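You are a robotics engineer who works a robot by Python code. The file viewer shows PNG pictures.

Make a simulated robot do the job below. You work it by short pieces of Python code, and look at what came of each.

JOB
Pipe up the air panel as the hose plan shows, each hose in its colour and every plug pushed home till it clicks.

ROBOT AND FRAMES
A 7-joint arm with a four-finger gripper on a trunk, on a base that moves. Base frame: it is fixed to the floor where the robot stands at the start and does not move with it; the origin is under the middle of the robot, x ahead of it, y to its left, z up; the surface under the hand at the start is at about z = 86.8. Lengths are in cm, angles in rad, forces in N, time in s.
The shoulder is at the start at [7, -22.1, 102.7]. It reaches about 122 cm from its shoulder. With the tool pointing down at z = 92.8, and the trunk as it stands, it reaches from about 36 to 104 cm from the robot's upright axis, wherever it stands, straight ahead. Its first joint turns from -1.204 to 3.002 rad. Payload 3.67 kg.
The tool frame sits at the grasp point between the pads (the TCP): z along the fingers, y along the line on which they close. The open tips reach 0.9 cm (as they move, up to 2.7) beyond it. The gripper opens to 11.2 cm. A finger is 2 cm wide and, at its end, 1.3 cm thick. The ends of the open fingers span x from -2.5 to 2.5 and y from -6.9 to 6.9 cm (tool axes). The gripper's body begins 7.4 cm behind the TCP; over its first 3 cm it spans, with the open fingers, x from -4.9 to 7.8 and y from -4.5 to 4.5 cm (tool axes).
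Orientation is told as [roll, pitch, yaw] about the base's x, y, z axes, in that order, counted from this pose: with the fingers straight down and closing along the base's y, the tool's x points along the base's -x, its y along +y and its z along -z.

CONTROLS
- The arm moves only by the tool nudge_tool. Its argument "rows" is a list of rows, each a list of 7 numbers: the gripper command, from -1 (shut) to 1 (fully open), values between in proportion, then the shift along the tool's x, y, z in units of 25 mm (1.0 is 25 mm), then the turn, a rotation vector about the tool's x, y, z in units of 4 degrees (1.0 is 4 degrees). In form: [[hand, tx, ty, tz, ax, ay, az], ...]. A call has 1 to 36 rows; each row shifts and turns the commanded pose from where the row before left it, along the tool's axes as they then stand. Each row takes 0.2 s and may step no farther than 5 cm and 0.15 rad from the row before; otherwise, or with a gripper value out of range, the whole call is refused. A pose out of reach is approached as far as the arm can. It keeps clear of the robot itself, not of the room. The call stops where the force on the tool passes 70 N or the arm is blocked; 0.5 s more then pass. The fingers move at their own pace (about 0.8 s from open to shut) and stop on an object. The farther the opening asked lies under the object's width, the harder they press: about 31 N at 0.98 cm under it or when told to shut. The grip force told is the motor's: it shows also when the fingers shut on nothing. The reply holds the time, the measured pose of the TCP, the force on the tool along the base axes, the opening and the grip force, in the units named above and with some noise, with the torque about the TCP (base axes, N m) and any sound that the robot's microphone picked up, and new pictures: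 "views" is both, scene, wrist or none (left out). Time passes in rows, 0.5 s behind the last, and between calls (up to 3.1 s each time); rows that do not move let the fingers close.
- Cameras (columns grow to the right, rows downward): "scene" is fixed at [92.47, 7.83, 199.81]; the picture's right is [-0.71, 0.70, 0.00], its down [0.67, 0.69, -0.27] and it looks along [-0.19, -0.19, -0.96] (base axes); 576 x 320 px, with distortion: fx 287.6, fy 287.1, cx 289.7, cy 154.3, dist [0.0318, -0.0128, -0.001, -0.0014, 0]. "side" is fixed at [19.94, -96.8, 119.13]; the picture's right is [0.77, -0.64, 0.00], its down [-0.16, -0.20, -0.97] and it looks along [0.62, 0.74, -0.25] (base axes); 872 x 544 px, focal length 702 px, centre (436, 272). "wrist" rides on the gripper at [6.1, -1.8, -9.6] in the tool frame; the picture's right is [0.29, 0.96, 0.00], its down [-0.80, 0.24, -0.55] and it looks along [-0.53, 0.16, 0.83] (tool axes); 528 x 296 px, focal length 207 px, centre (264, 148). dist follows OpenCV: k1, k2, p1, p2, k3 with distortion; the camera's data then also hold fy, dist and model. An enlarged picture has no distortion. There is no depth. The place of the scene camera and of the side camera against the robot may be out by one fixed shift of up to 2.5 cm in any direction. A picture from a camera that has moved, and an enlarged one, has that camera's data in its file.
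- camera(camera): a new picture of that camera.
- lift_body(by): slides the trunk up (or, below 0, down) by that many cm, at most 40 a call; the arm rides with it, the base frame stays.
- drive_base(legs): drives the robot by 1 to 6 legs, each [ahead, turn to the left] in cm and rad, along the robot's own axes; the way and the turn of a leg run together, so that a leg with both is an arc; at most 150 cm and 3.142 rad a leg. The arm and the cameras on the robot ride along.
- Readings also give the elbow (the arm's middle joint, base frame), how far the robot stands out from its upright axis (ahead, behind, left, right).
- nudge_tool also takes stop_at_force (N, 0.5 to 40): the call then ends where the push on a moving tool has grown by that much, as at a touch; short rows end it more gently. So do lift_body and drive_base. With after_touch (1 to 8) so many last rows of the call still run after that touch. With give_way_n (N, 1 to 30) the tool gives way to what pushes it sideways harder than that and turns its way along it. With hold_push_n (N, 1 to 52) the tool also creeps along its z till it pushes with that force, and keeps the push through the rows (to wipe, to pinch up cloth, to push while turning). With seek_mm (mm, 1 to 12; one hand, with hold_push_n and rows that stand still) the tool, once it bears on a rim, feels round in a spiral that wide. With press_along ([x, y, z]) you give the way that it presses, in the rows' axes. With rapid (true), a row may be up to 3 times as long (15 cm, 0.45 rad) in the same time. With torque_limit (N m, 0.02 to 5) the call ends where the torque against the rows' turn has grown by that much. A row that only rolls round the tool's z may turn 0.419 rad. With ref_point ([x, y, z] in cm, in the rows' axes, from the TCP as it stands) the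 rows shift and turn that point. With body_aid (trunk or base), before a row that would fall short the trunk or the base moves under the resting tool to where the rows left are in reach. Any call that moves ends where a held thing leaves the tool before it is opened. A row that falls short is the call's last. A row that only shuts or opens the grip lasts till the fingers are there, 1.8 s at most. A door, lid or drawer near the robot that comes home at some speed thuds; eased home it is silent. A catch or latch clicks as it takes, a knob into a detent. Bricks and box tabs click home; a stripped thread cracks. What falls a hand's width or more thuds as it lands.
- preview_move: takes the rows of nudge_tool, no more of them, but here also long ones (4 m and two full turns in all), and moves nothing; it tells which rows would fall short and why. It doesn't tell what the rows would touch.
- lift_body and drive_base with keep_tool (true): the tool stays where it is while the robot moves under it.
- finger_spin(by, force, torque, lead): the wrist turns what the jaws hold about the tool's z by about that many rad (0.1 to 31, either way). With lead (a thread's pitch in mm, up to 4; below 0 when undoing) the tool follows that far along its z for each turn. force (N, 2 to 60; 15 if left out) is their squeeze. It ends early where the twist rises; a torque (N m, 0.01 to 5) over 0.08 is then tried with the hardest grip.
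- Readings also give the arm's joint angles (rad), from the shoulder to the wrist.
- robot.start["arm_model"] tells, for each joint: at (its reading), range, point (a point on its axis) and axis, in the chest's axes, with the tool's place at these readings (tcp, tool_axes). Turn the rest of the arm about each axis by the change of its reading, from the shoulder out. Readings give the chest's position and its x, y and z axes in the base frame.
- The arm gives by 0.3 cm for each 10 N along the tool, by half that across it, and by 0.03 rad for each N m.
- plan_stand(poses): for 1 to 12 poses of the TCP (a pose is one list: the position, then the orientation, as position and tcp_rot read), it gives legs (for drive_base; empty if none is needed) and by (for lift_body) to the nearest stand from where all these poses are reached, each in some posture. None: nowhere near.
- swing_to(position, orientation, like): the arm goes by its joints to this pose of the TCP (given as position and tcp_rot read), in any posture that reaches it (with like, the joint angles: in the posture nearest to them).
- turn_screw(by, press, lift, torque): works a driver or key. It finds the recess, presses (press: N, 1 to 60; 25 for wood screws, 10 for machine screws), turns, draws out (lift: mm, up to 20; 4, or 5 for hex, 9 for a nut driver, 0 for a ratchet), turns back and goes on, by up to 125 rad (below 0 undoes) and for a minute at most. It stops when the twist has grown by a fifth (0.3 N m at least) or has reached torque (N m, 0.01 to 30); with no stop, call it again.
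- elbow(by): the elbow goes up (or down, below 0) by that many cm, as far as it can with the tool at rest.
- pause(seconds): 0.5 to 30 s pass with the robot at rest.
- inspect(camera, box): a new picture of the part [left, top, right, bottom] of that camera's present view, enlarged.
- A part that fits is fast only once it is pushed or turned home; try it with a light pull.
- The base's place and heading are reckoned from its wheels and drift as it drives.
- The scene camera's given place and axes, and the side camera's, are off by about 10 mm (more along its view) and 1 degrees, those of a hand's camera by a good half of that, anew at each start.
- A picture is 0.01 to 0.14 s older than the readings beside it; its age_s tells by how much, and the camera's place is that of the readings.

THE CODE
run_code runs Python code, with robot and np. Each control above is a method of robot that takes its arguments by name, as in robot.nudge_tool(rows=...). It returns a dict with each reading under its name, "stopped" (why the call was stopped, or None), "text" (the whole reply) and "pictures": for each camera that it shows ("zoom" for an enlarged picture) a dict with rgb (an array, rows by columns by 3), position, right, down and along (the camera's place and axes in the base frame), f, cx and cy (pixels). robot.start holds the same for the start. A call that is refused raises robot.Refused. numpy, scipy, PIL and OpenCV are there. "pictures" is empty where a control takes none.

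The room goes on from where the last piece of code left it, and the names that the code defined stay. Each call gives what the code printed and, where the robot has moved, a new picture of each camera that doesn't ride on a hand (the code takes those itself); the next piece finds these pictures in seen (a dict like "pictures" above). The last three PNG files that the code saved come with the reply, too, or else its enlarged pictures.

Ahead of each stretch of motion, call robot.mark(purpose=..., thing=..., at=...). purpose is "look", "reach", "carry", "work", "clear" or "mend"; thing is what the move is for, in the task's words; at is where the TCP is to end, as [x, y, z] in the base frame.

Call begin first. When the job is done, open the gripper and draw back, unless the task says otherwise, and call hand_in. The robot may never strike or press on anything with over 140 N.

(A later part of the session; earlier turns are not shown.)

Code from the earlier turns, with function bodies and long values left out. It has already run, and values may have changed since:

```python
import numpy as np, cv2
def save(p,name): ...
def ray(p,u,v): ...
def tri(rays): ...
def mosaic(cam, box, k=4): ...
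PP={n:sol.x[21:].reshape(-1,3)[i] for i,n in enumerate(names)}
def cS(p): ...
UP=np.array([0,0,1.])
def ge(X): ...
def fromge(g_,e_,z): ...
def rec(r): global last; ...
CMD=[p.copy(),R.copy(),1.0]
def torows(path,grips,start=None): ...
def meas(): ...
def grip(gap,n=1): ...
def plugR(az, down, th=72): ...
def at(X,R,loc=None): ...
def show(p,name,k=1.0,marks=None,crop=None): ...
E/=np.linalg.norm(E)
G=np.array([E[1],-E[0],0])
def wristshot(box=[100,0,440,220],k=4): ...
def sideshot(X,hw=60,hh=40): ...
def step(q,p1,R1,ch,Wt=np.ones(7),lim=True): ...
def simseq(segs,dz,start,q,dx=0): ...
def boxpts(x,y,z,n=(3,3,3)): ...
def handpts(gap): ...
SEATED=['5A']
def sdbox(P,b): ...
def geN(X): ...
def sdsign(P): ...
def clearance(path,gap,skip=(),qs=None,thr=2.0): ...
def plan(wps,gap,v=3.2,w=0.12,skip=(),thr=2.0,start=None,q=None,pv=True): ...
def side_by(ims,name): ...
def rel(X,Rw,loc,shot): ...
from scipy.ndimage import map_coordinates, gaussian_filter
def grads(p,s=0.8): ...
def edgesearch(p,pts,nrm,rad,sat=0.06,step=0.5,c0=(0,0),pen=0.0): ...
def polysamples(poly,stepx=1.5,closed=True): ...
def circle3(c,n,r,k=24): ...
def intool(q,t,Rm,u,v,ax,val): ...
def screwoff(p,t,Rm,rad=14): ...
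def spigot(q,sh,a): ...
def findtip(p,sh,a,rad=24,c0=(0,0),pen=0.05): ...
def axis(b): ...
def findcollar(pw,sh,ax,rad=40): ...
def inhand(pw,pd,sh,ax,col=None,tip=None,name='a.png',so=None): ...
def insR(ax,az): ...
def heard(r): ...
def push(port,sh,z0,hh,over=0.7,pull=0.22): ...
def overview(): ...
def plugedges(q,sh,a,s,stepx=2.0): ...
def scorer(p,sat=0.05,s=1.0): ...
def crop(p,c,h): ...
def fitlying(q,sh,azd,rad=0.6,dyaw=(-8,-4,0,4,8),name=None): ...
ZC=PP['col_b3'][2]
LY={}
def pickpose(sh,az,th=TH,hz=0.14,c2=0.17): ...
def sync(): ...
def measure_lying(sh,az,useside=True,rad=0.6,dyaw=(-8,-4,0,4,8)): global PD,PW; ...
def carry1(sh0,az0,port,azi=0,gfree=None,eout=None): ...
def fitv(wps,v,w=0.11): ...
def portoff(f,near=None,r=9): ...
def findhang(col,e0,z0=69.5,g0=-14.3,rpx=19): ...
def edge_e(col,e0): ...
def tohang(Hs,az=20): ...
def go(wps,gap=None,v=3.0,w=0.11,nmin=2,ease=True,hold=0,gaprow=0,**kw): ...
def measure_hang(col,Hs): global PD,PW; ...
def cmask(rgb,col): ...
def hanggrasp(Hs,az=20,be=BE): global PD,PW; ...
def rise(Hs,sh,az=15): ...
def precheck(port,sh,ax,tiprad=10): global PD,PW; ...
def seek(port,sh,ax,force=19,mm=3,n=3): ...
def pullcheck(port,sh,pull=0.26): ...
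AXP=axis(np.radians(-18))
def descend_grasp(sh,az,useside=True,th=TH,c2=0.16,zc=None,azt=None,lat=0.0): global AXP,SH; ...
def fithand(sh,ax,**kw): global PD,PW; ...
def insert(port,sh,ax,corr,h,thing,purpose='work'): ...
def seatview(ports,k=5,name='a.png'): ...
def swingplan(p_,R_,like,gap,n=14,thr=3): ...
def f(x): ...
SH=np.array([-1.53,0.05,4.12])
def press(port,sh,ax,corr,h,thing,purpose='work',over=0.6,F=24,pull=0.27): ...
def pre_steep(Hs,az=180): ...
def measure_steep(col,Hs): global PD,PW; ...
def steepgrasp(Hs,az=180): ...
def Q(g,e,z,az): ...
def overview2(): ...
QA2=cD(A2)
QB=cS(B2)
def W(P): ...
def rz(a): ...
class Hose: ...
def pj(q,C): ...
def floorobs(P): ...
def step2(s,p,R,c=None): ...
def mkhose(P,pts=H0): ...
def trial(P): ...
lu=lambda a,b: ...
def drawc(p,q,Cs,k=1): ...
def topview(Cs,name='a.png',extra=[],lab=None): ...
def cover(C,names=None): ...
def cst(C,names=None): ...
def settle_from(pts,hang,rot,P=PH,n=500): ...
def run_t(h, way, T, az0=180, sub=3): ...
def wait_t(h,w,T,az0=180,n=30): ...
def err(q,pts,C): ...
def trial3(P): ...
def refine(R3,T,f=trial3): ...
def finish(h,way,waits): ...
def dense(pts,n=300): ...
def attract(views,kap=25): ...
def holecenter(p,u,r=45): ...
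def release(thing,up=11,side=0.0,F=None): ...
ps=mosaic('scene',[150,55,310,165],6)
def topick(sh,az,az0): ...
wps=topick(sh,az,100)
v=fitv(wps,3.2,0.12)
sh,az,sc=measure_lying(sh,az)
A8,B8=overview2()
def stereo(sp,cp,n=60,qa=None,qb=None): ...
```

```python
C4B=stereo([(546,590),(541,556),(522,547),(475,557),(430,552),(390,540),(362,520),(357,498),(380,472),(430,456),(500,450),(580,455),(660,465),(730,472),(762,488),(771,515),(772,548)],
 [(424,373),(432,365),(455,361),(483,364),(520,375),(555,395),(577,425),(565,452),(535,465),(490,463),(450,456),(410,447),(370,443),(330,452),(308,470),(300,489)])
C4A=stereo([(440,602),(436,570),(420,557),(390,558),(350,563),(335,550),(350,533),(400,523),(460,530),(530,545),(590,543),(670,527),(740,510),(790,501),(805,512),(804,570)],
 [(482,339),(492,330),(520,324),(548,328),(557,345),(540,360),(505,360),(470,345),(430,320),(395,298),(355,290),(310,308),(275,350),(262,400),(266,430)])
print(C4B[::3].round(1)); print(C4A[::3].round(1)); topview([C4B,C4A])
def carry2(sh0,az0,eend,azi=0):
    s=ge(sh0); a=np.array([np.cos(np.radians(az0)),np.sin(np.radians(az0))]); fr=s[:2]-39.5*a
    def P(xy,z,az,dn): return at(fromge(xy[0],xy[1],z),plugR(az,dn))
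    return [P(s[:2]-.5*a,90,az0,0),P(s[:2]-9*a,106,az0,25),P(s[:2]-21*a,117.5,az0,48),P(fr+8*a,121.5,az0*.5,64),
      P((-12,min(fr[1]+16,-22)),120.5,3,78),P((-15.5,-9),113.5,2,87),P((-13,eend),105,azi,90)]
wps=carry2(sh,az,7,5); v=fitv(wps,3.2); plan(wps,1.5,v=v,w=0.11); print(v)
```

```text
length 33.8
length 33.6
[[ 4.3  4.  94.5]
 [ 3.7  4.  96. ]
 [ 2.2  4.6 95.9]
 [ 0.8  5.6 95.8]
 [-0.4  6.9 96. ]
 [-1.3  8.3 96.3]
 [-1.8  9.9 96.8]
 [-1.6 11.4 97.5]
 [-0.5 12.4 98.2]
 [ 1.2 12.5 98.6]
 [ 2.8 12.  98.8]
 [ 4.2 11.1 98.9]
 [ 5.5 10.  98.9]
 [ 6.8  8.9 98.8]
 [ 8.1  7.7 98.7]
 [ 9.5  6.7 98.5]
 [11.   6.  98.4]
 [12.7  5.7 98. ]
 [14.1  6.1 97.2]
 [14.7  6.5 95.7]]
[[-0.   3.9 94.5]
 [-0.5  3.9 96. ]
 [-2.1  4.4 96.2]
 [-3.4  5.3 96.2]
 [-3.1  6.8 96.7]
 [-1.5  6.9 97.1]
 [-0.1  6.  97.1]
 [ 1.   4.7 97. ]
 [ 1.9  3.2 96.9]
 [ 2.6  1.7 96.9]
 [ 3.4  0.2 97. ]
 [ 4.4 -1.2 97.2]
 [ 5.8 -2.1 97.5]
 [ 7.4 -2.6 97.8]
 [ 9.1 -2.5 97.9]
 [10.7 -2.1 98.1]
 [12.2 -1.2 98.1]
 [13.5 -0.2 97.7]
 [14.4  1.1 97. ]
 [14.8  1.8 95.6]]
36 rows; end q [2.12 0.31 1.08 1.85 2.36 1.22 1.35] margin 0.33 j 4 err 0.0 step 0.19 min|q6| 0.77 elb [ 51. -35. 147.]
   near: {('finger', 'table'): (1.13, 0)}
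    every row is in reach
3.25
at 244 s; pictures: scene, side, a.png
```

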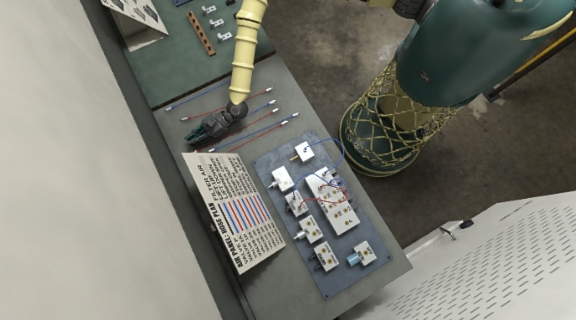

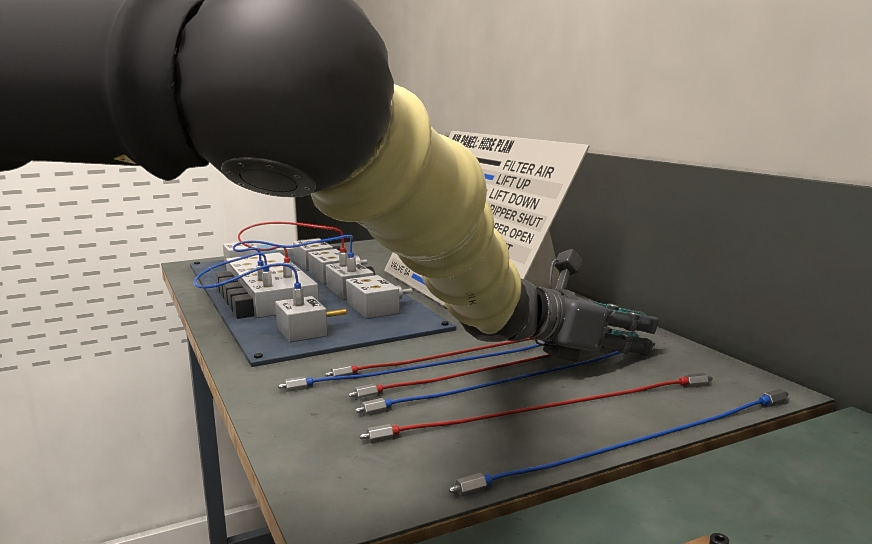

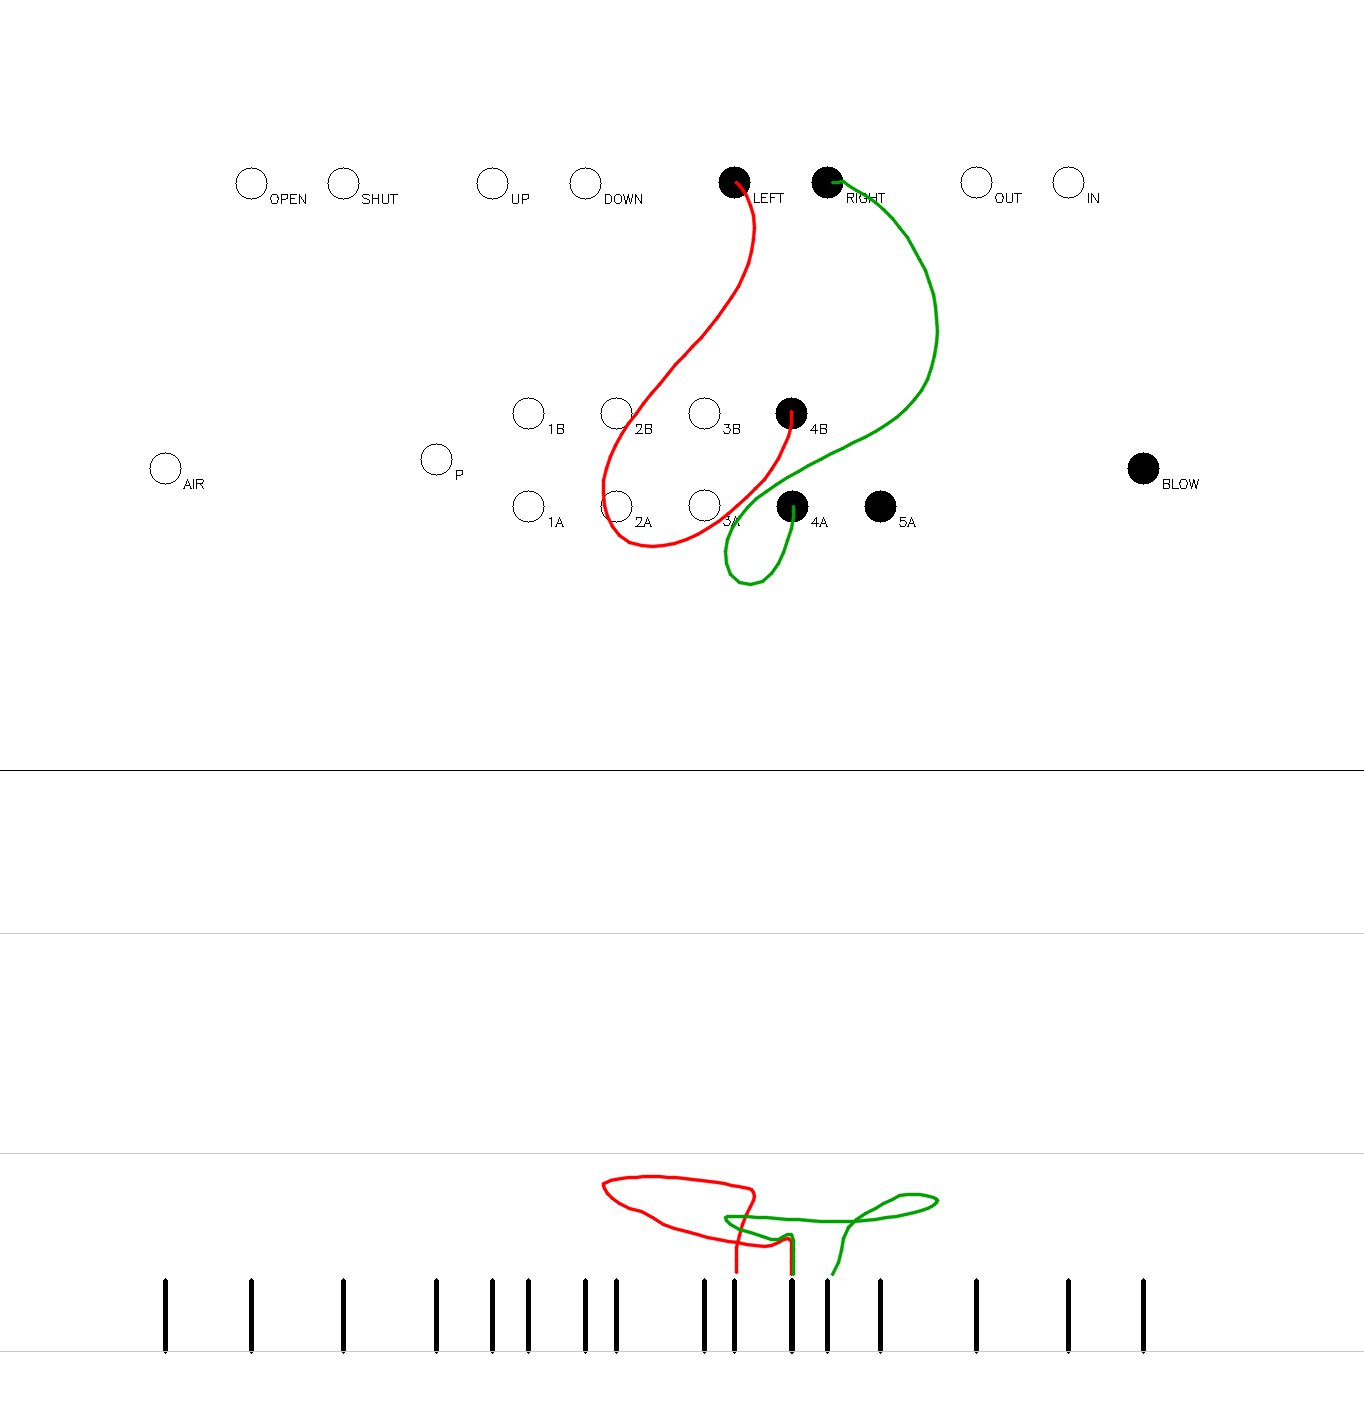

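```python
robot.mark(purpose='carry',thing='blue hose, first plug to valve 3A',at=at(PP['3A']+[0,0,2],insR(AXP,10))[0].tolist())
r=go(wps,v=v)
SH1,AX1=fithand(SH,AXP)
```

```text
{'stopped': None, 'ft_force': [0.5, 1.1, -0.2], 'finger_gap': 1.51, 'joint angles': [2.093, 0.304, 1.1, 1.84, 2.33, 1.236, 1.374]} 
    rows 36 at [-10.15   7.67 108.07] err [ 0.35  0.33 -0.38] [-0.01, -0.005, -0.0]
in hand [-1.44  0.03  4.06] angle -18.7 screw [ 2.5 -0.5] [0.78 1.   0.7 ] cost 1.43
at 253 s; pictures: scene, side, c.png
```

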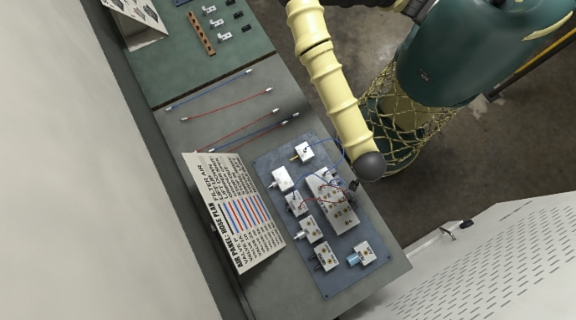

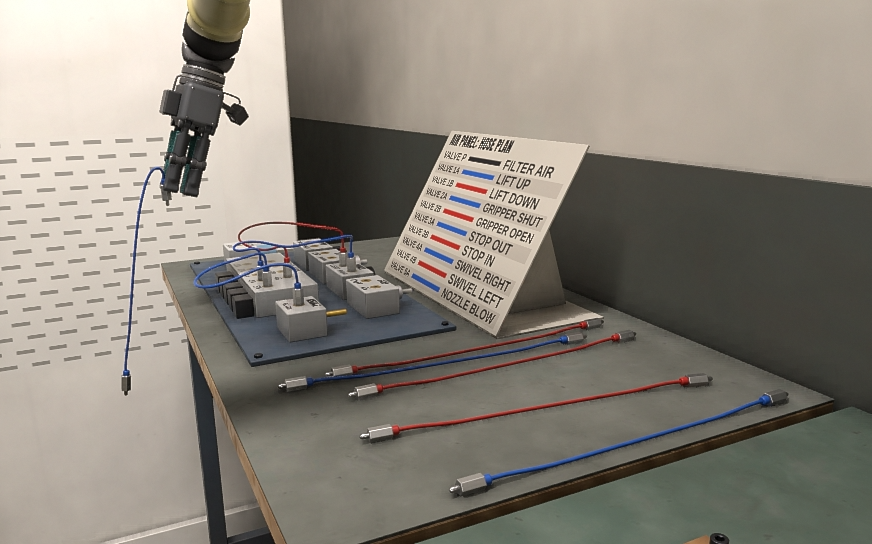

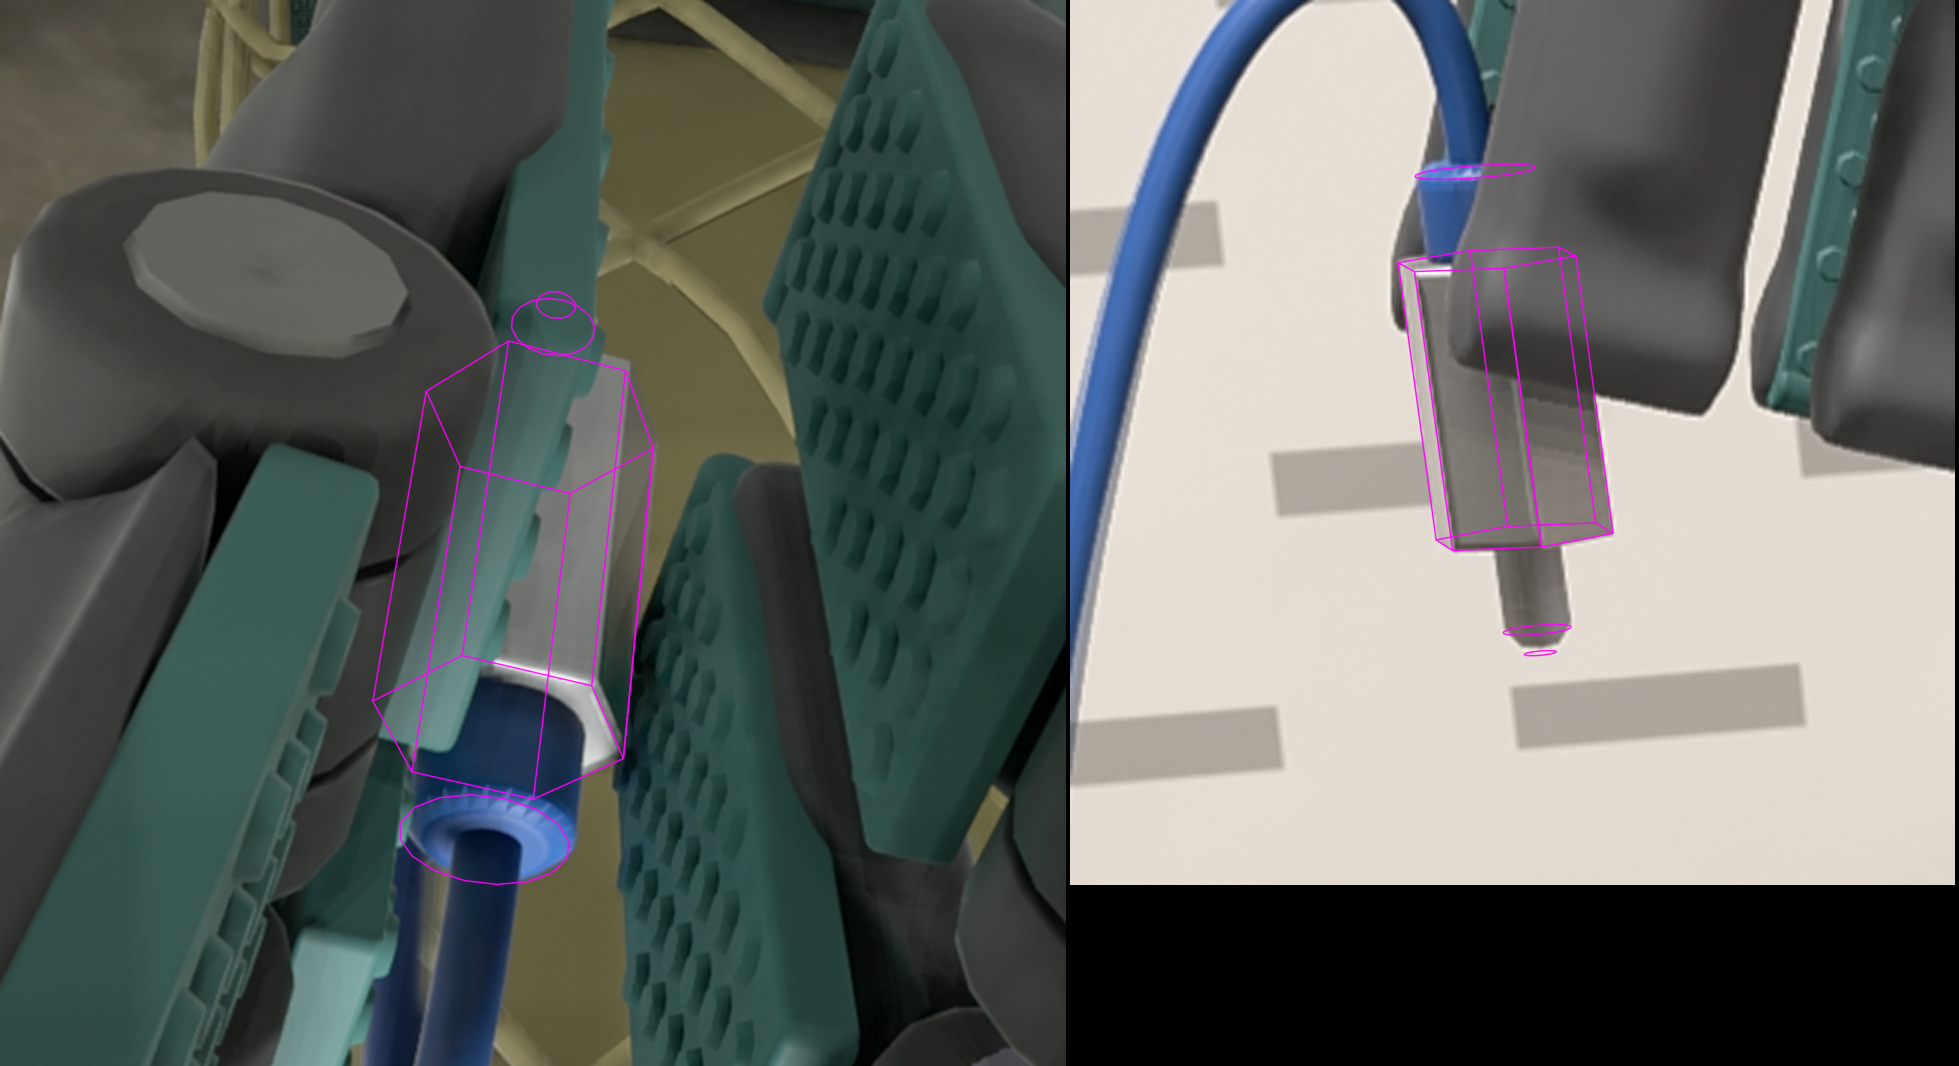

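```python
def Q1(g,e,z,az): return at(fromge(g,e,z),insR(AX1,az),SH1)
wps=[Q1(-7.5,10,102,6),Q1(-3,15.2,99.3,6),Q1(-0.3,15.5,94.8,8),Q1(0,13.8,93.3,10)]
end=at(PP['3A']+[0,0,2],insR(AX1,10),SH1)
plan(wps+[end],1.5,v=2.0,thr=1.5)
r=go(wps,v=2.0)
r=go([end],v=0.5,ease=False,stop_at_force=4)
A9,B9=overview2(); pw=wristshot([0,0,528,296],3); show(pw,'c.png',1)
```

```text
16 rows; end q [1.89 0.25 1.03 1.53 2.24 1.28 1.08] margin 0.53 j 5 err 0.0 step 0.06 min|q6| 1.24 elb [ 56. -32. 136.]
   near: {('finger', 'plug4A'): (1.22, 15)}
    every row is in reach
{'stopped': None, 'ft_force': [-0.4, 1.0, -0.1], 'finger_gap': 1.51, 'joint angles': [1.855, 0.14, 1.049, 1.403, 2.265, 1.309, 1.084]} 
    rows 13 at [ 2.84 14.5  96.36] err [ 0.26  0.14 -0.33] [-0.004, -0.004, -0.006]
{'stopped': None, 'ft_force': [-0.7, 0.9, -0.3], 'finger_gap': 1.51, 'joint angles': [1.883, 0.241, 1.023, 1.518, 2.241, 1.281, 1.08]} 
    rows 12 at [ 2.84  8.68 96.22] err [ 0.26  0.14 -0.21] [-0.005, -0.003, -0.006]
at 264 s; pictures: scene, side, a.png, b.png, c.png
```

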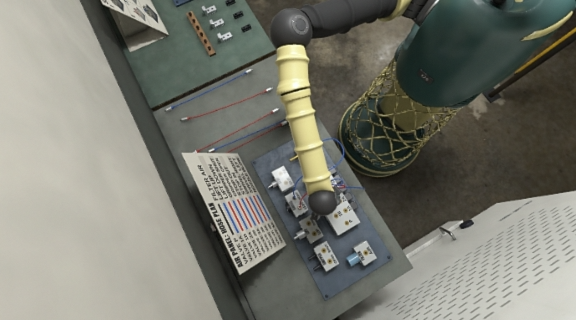

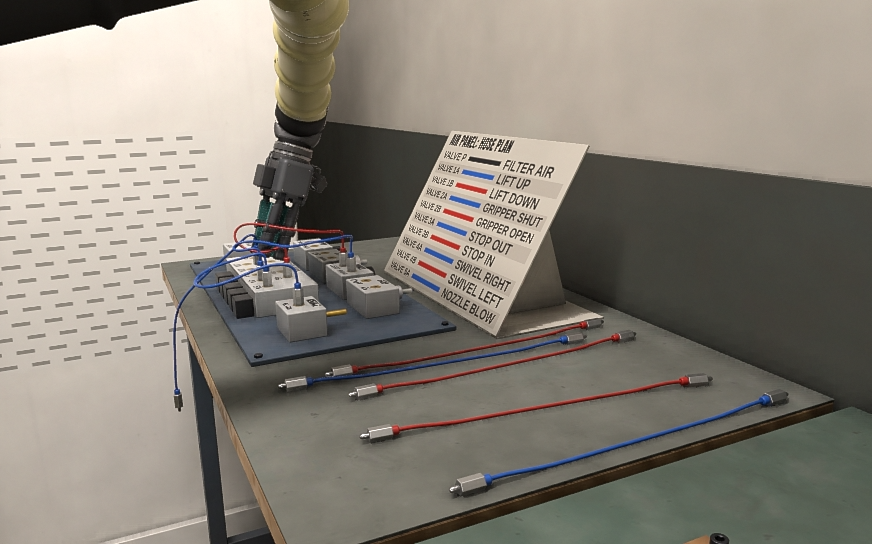

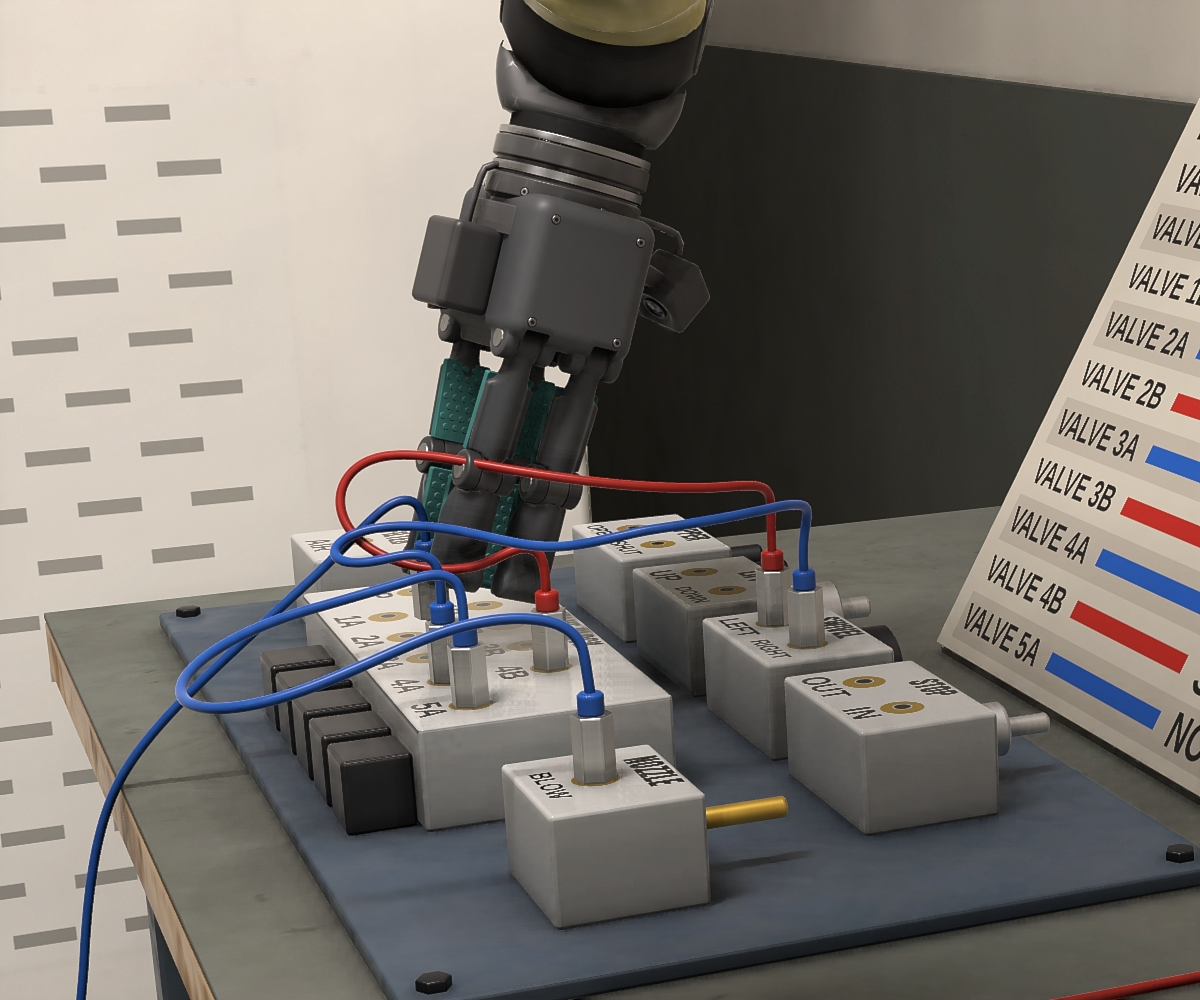

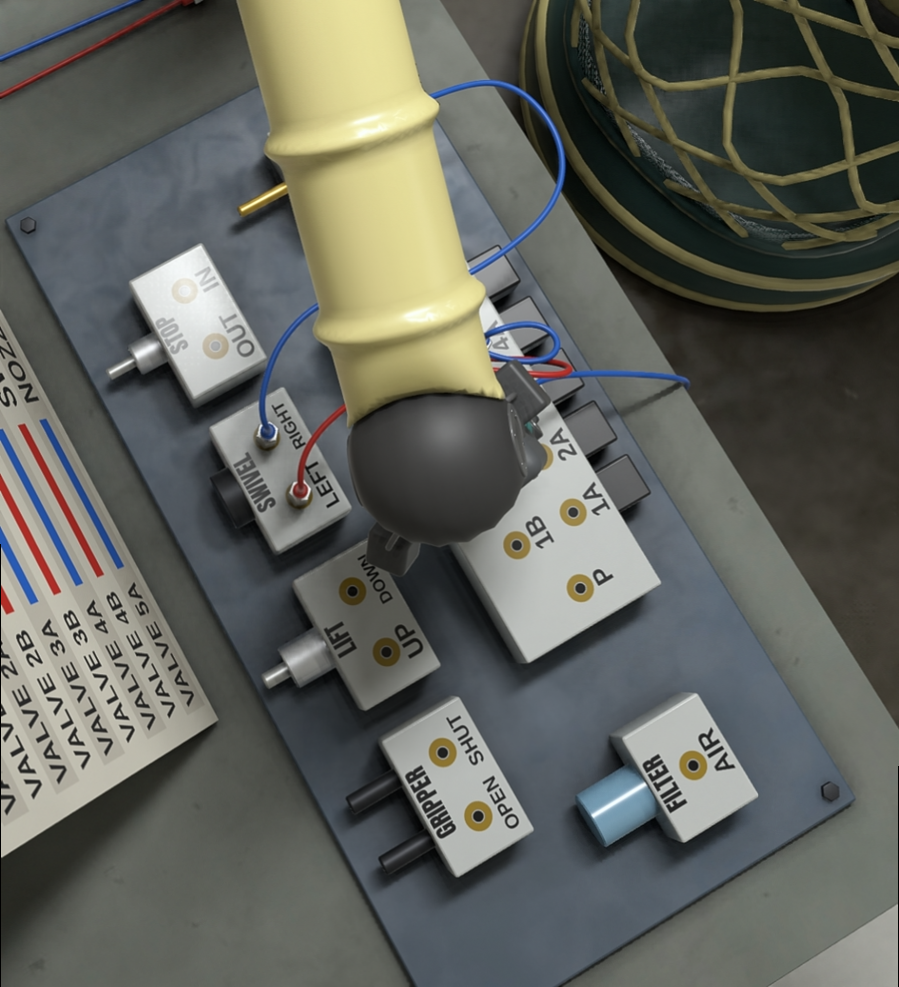

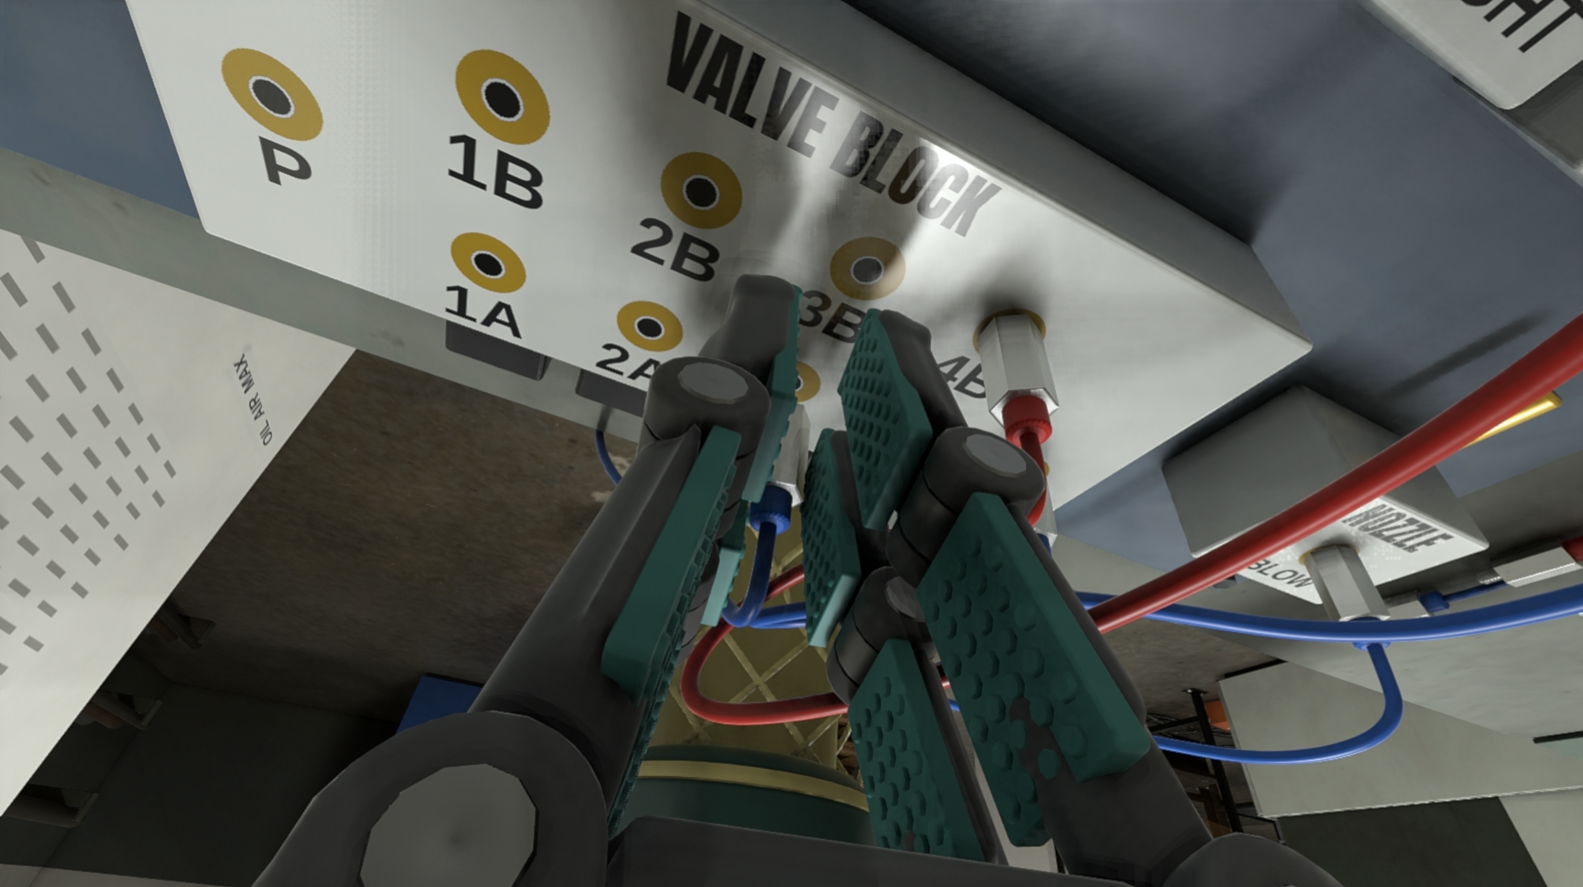

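```python
corr,hh,cw=precheck('3A',SH1,AX1); print(cw)
```

```text
ports seen {'2A': [-0.15, 0.02], '1A': [-0.15, 0.02], '2B': [-0.14, 0.02], '1B': [-0.14, 0.02], 'P': [-0.15, 0.01]}
wrist: tip-port [0.42 0.13] tilt [ 0.15 -0.28] screw [5.5 1.5] 0.76
side: lateral 0.31 (wrist says 0.32 ) n [ 0.91 -0.42] shoulder height 1.74 (arm says 1.75 ) score 0.76
correction [-0.41 -0.13]
[-0.42 -0.13]
at 264 s; pictures: b.png, a.png
```

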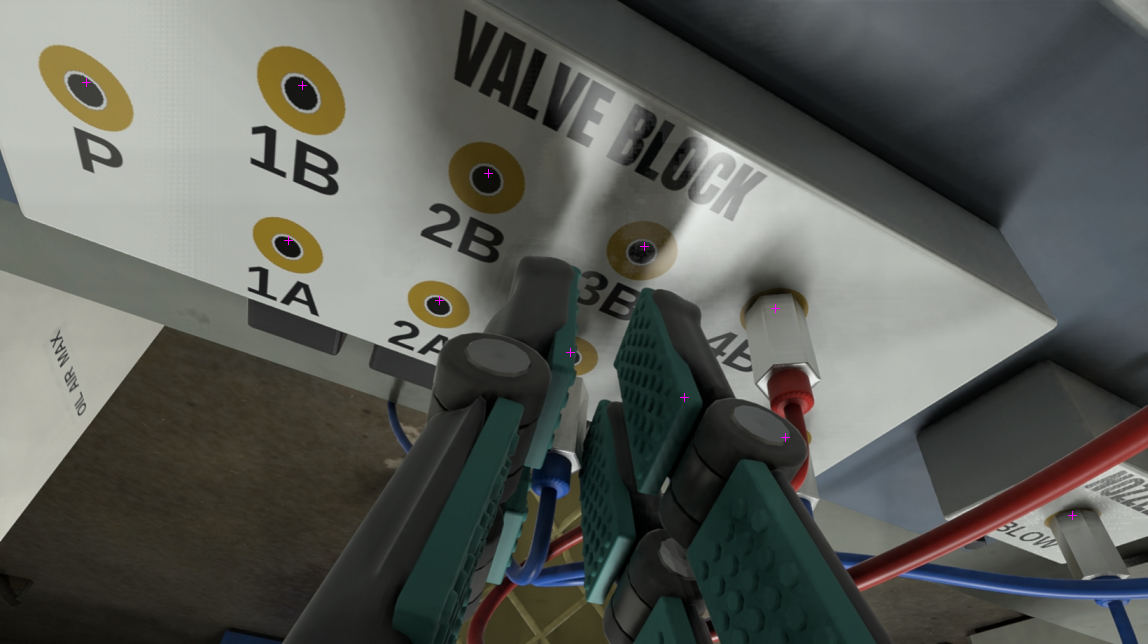

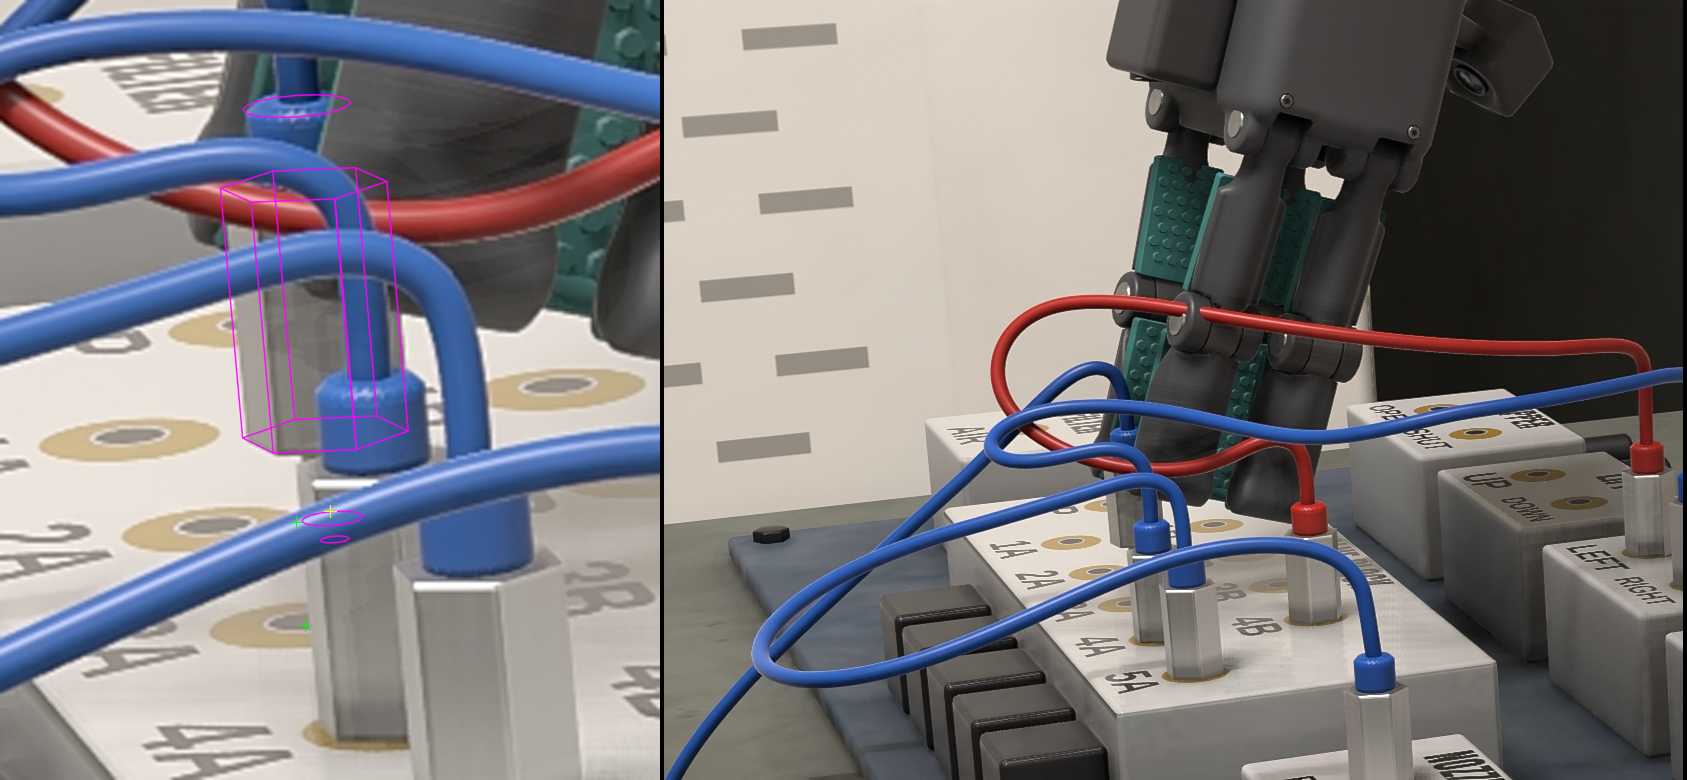

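```python
def press(port,sh,ax,corr,h,thing,purpose='work',over=0.6,F=24,pull=0.36):
    R=CMD[1].copy(); p0=CMD[0]+np.r_[corr,0]
    robot.mark(purpose=purpose,thing=thing,at=(p0-[0,0,h]).tolist())
    a=max(h-1.05,0.05); zs=[0.3*a,0.7*a,a]+list(np.linspace(a,h+over,8)[1:])
    path=[(p0-[0,0,z]-np.r_[corr,0]*(0.35 if i==0 else 0),R) for i,z in enumerate(zs)]
    rows=torows(path,[CMD[2]]*len(path))
    r=rec(robot.nudge_tool(rows=rows,stop_at_force=F)); CMD[0]=path[-1][0].copy()
    t,Rm=meas(); s=t+Rm@sh-PP[port]; f=r['ft_force'][2]
    print({k:r[k] for k in('stopped','ft_force','finger_gap')},heard(r),'shoulder',s.round(2),'tilt',np.degrees(Rm@ax)[:2].round(1))
    if r['stopped']: sync()
    if 'snap' not in heard(r) or 'pop' in heard(r): print('NO SNAP'); return False
    up=max(f,0)/30
    r=go([(CMD[0]+[0,0,up+pull],CMD[1])],v=0.5,ease=False,nmin=1,hold=2)
    t2,Rm=meas(); d=t2[2]-t[2]; print('pull',r.get('mean force'),'rose by',round(d,2),heard(r))
    ok=r['mean force'][2]<-2 and d<0.3 and 'pop' not in heard(r)
    if ok and port not in SEATED: SEATED.append(port)
    return ok
ok=press('3A',SH1,AX1,corr,hh,'blue hose plug into valve 3A'); print(ok)
pd=sideshot(PP['3A']+[0,0,3],70,50); show(pd,'a.png',1.5); pw=wristshot([100,30,440,260],4); show(pw,'b.png',1)
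```

```text
{'stopped': None, 'ft_force': [-1.2, 0.0, 14.5], 'finger_gap': 1.51} heard: snap shoulder [ 0.04  0.03 -0.05] tilt [-0.4 -0.2]
{'stopped': None, 'ft_force': [-1.6, 1.2, -4.1], 'finger_gap': 1.51, 'joint angles': [1.868, 0.241, 1.012, 1.527, 2.229, 1.26, 1.086]} 
    rows 4 at [ 2.57  8.57 94.32] err [ 0.38  0.22 -0.62] [-0.004, -0.002, -0.008]
pull [-1.42, 0.86, -3.8] rose by -0.05 
True
at 268 s; pictures: scene, side, a.png, b.png
```

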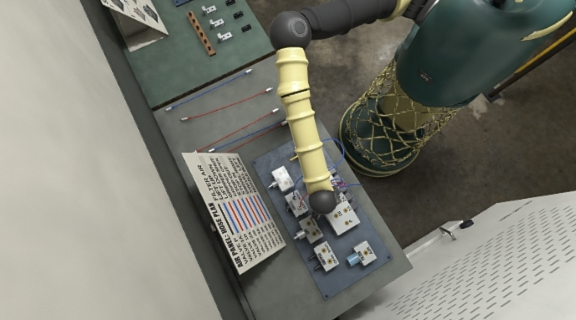

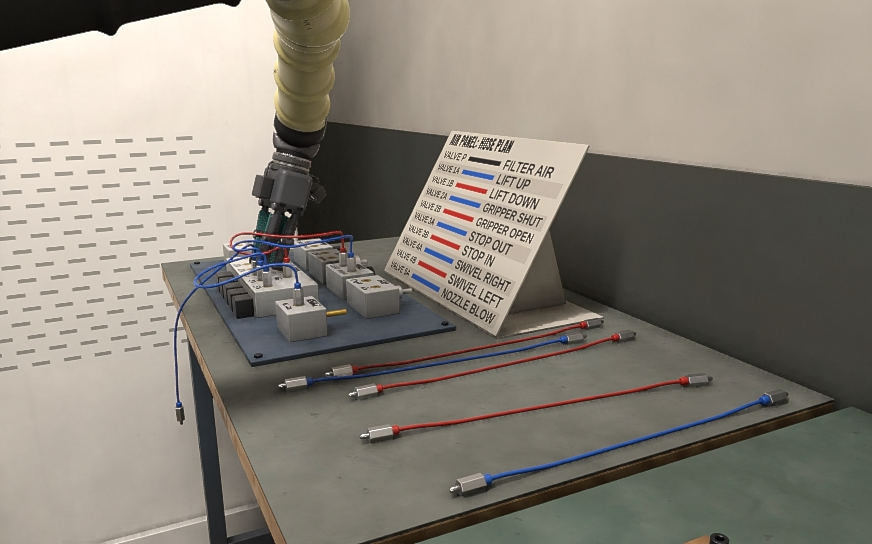

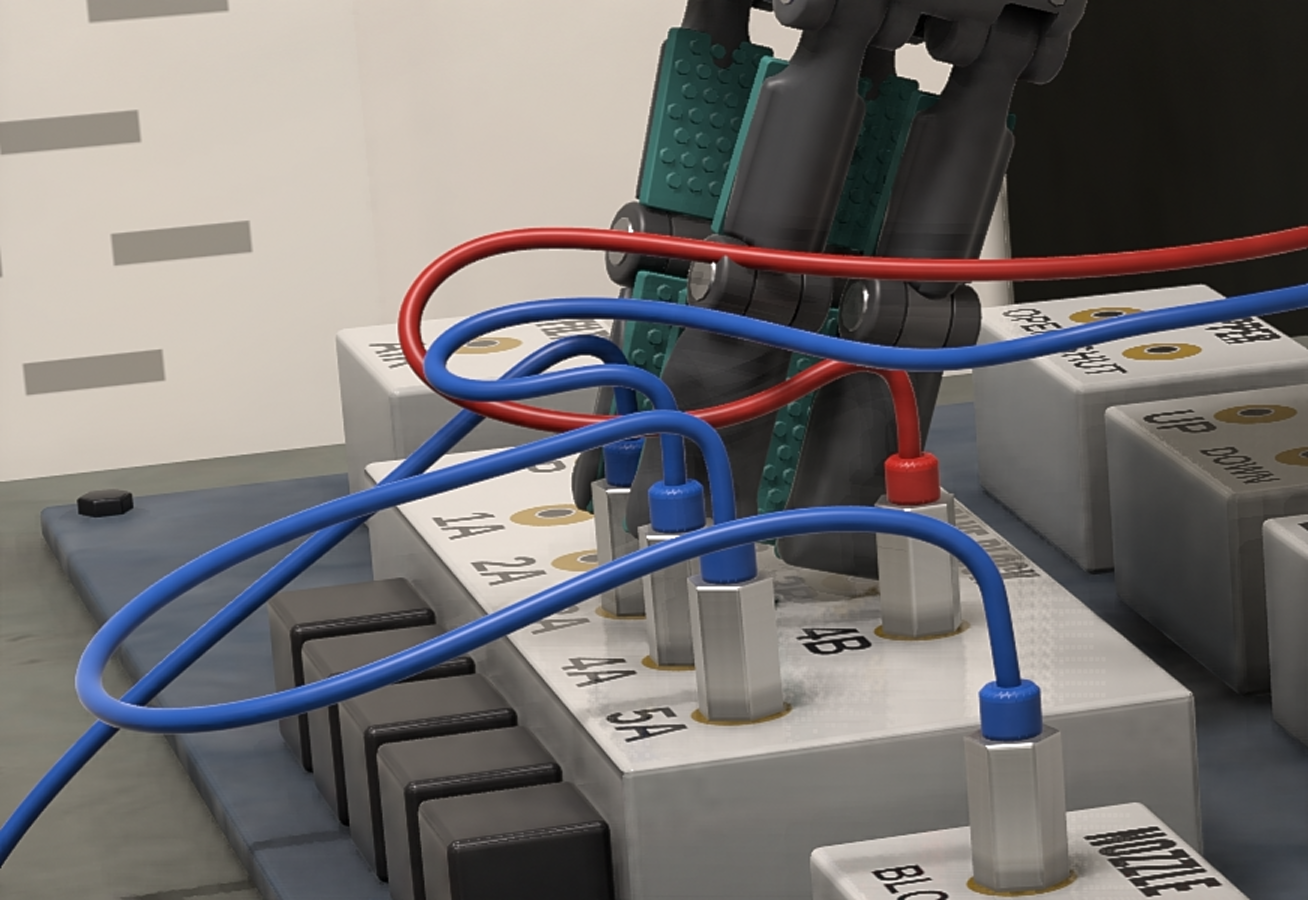

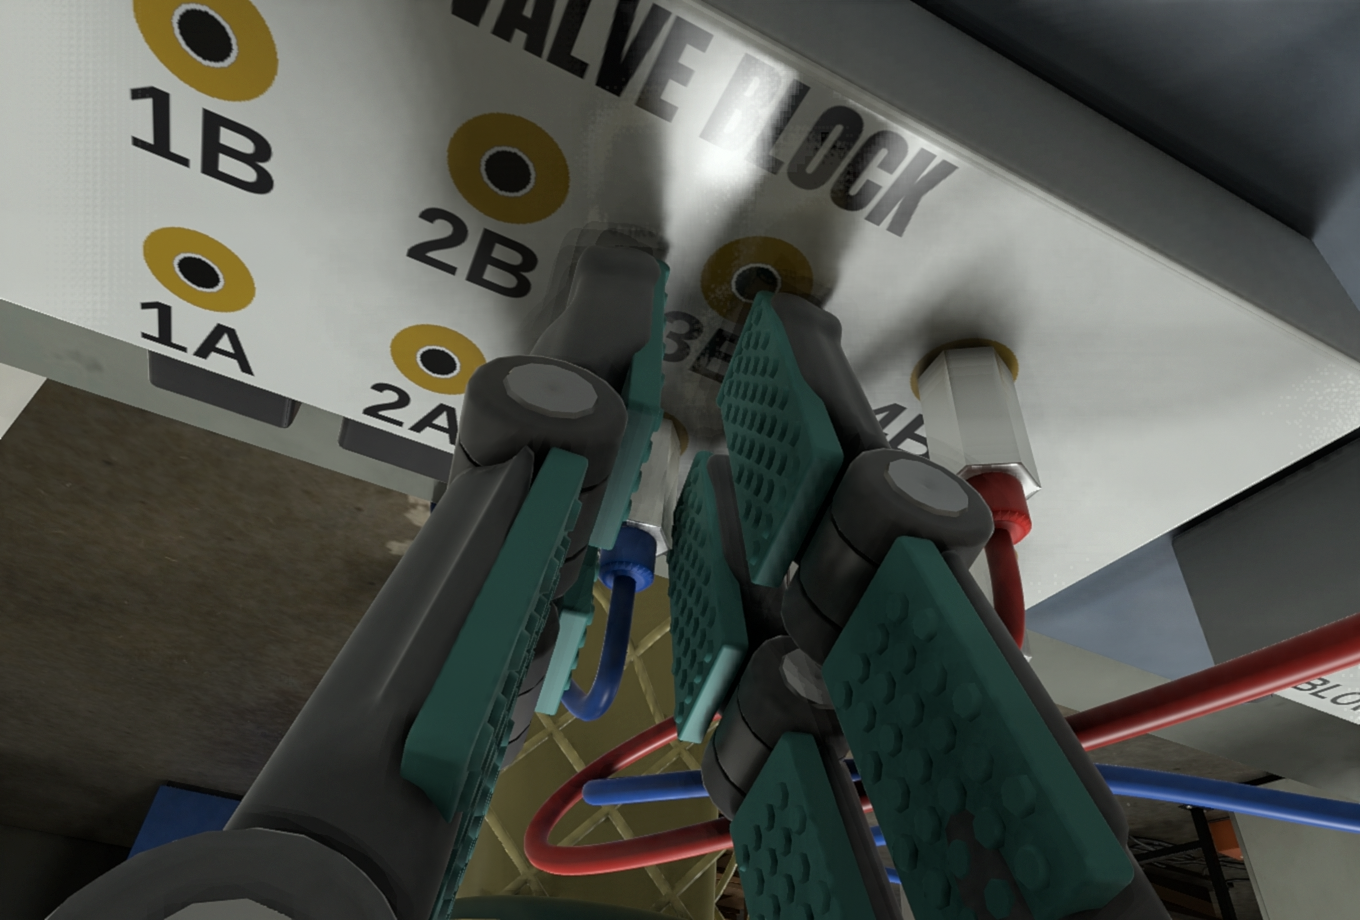

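```python
def release_left(thing,left=5.5,up=10):
    t,Rm=meas(); h=Rm[:,0].copy(); h[2]=0; h/=np.linalg.norm(h)
    end=t+up*UP+3.5*h+(left+1)*E
    robot.mark(purpose='clear',thing=thing,at=end.tolist())
    grip(2.2); sync(); t=CMD[0].copy(); R=CMD[1].copy()
    return [(t+1.0*UP+1.7*h,R),(t+1.6*UP+2.2*h+0.55*left*E,R),(t+3.5*UP+2.6*h+left*E,R),(end,R)]
wps=release_left('blue hose plug in valve 3A')
r=go(wps,v=1.6)
A9,B9=overview2()
ps=mosaic('scene',[150,55,310,165],6)
sh,az,sc=fitlying(cS(ps),fromge(40.3,-50.6,ZC),-12,rad=1.0,name='c.png'); print(ge(sh),az,sc); LY['r1']=(sh,az)
```

```text
{'stopped': None, 'time_s': 268.5, 'ft_force': [0.4, 0.7, -0.8], 'wrist_torque': [-0.03, -0.02, -0.02], 'finger_gap': 2.14, 'gripper_force': 0.1, 'joint angles': [1.868, 0.241, 1.014, 1.525, 2.229, 1.26, 1.084], 'elbow': [56.57, -31.47, 135.33]}
    mean force: [-0.54, 0.73, 0.36] | joints allow a turn about the tool's z of: [2.269, -4.189]
{'stopped': None, 'ft_force': [-0.4, 0.5, -0.2], 'finger_gap': 2.14, 'joint angles': [1.911, 0.124, 1.096, 1.297, 2.32, 1.435, 1.04]} 
    rows 12 at [  5.94  15.63 104.55] err [-0.09  0.    0.23] [0.001, -0.002, -0.001]
[ 40.12 -50.7   86.74] -15.962933363047066 0.9872448266694577
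at 271 s; pictures: scene, side, a.png, b.png, c.png
```

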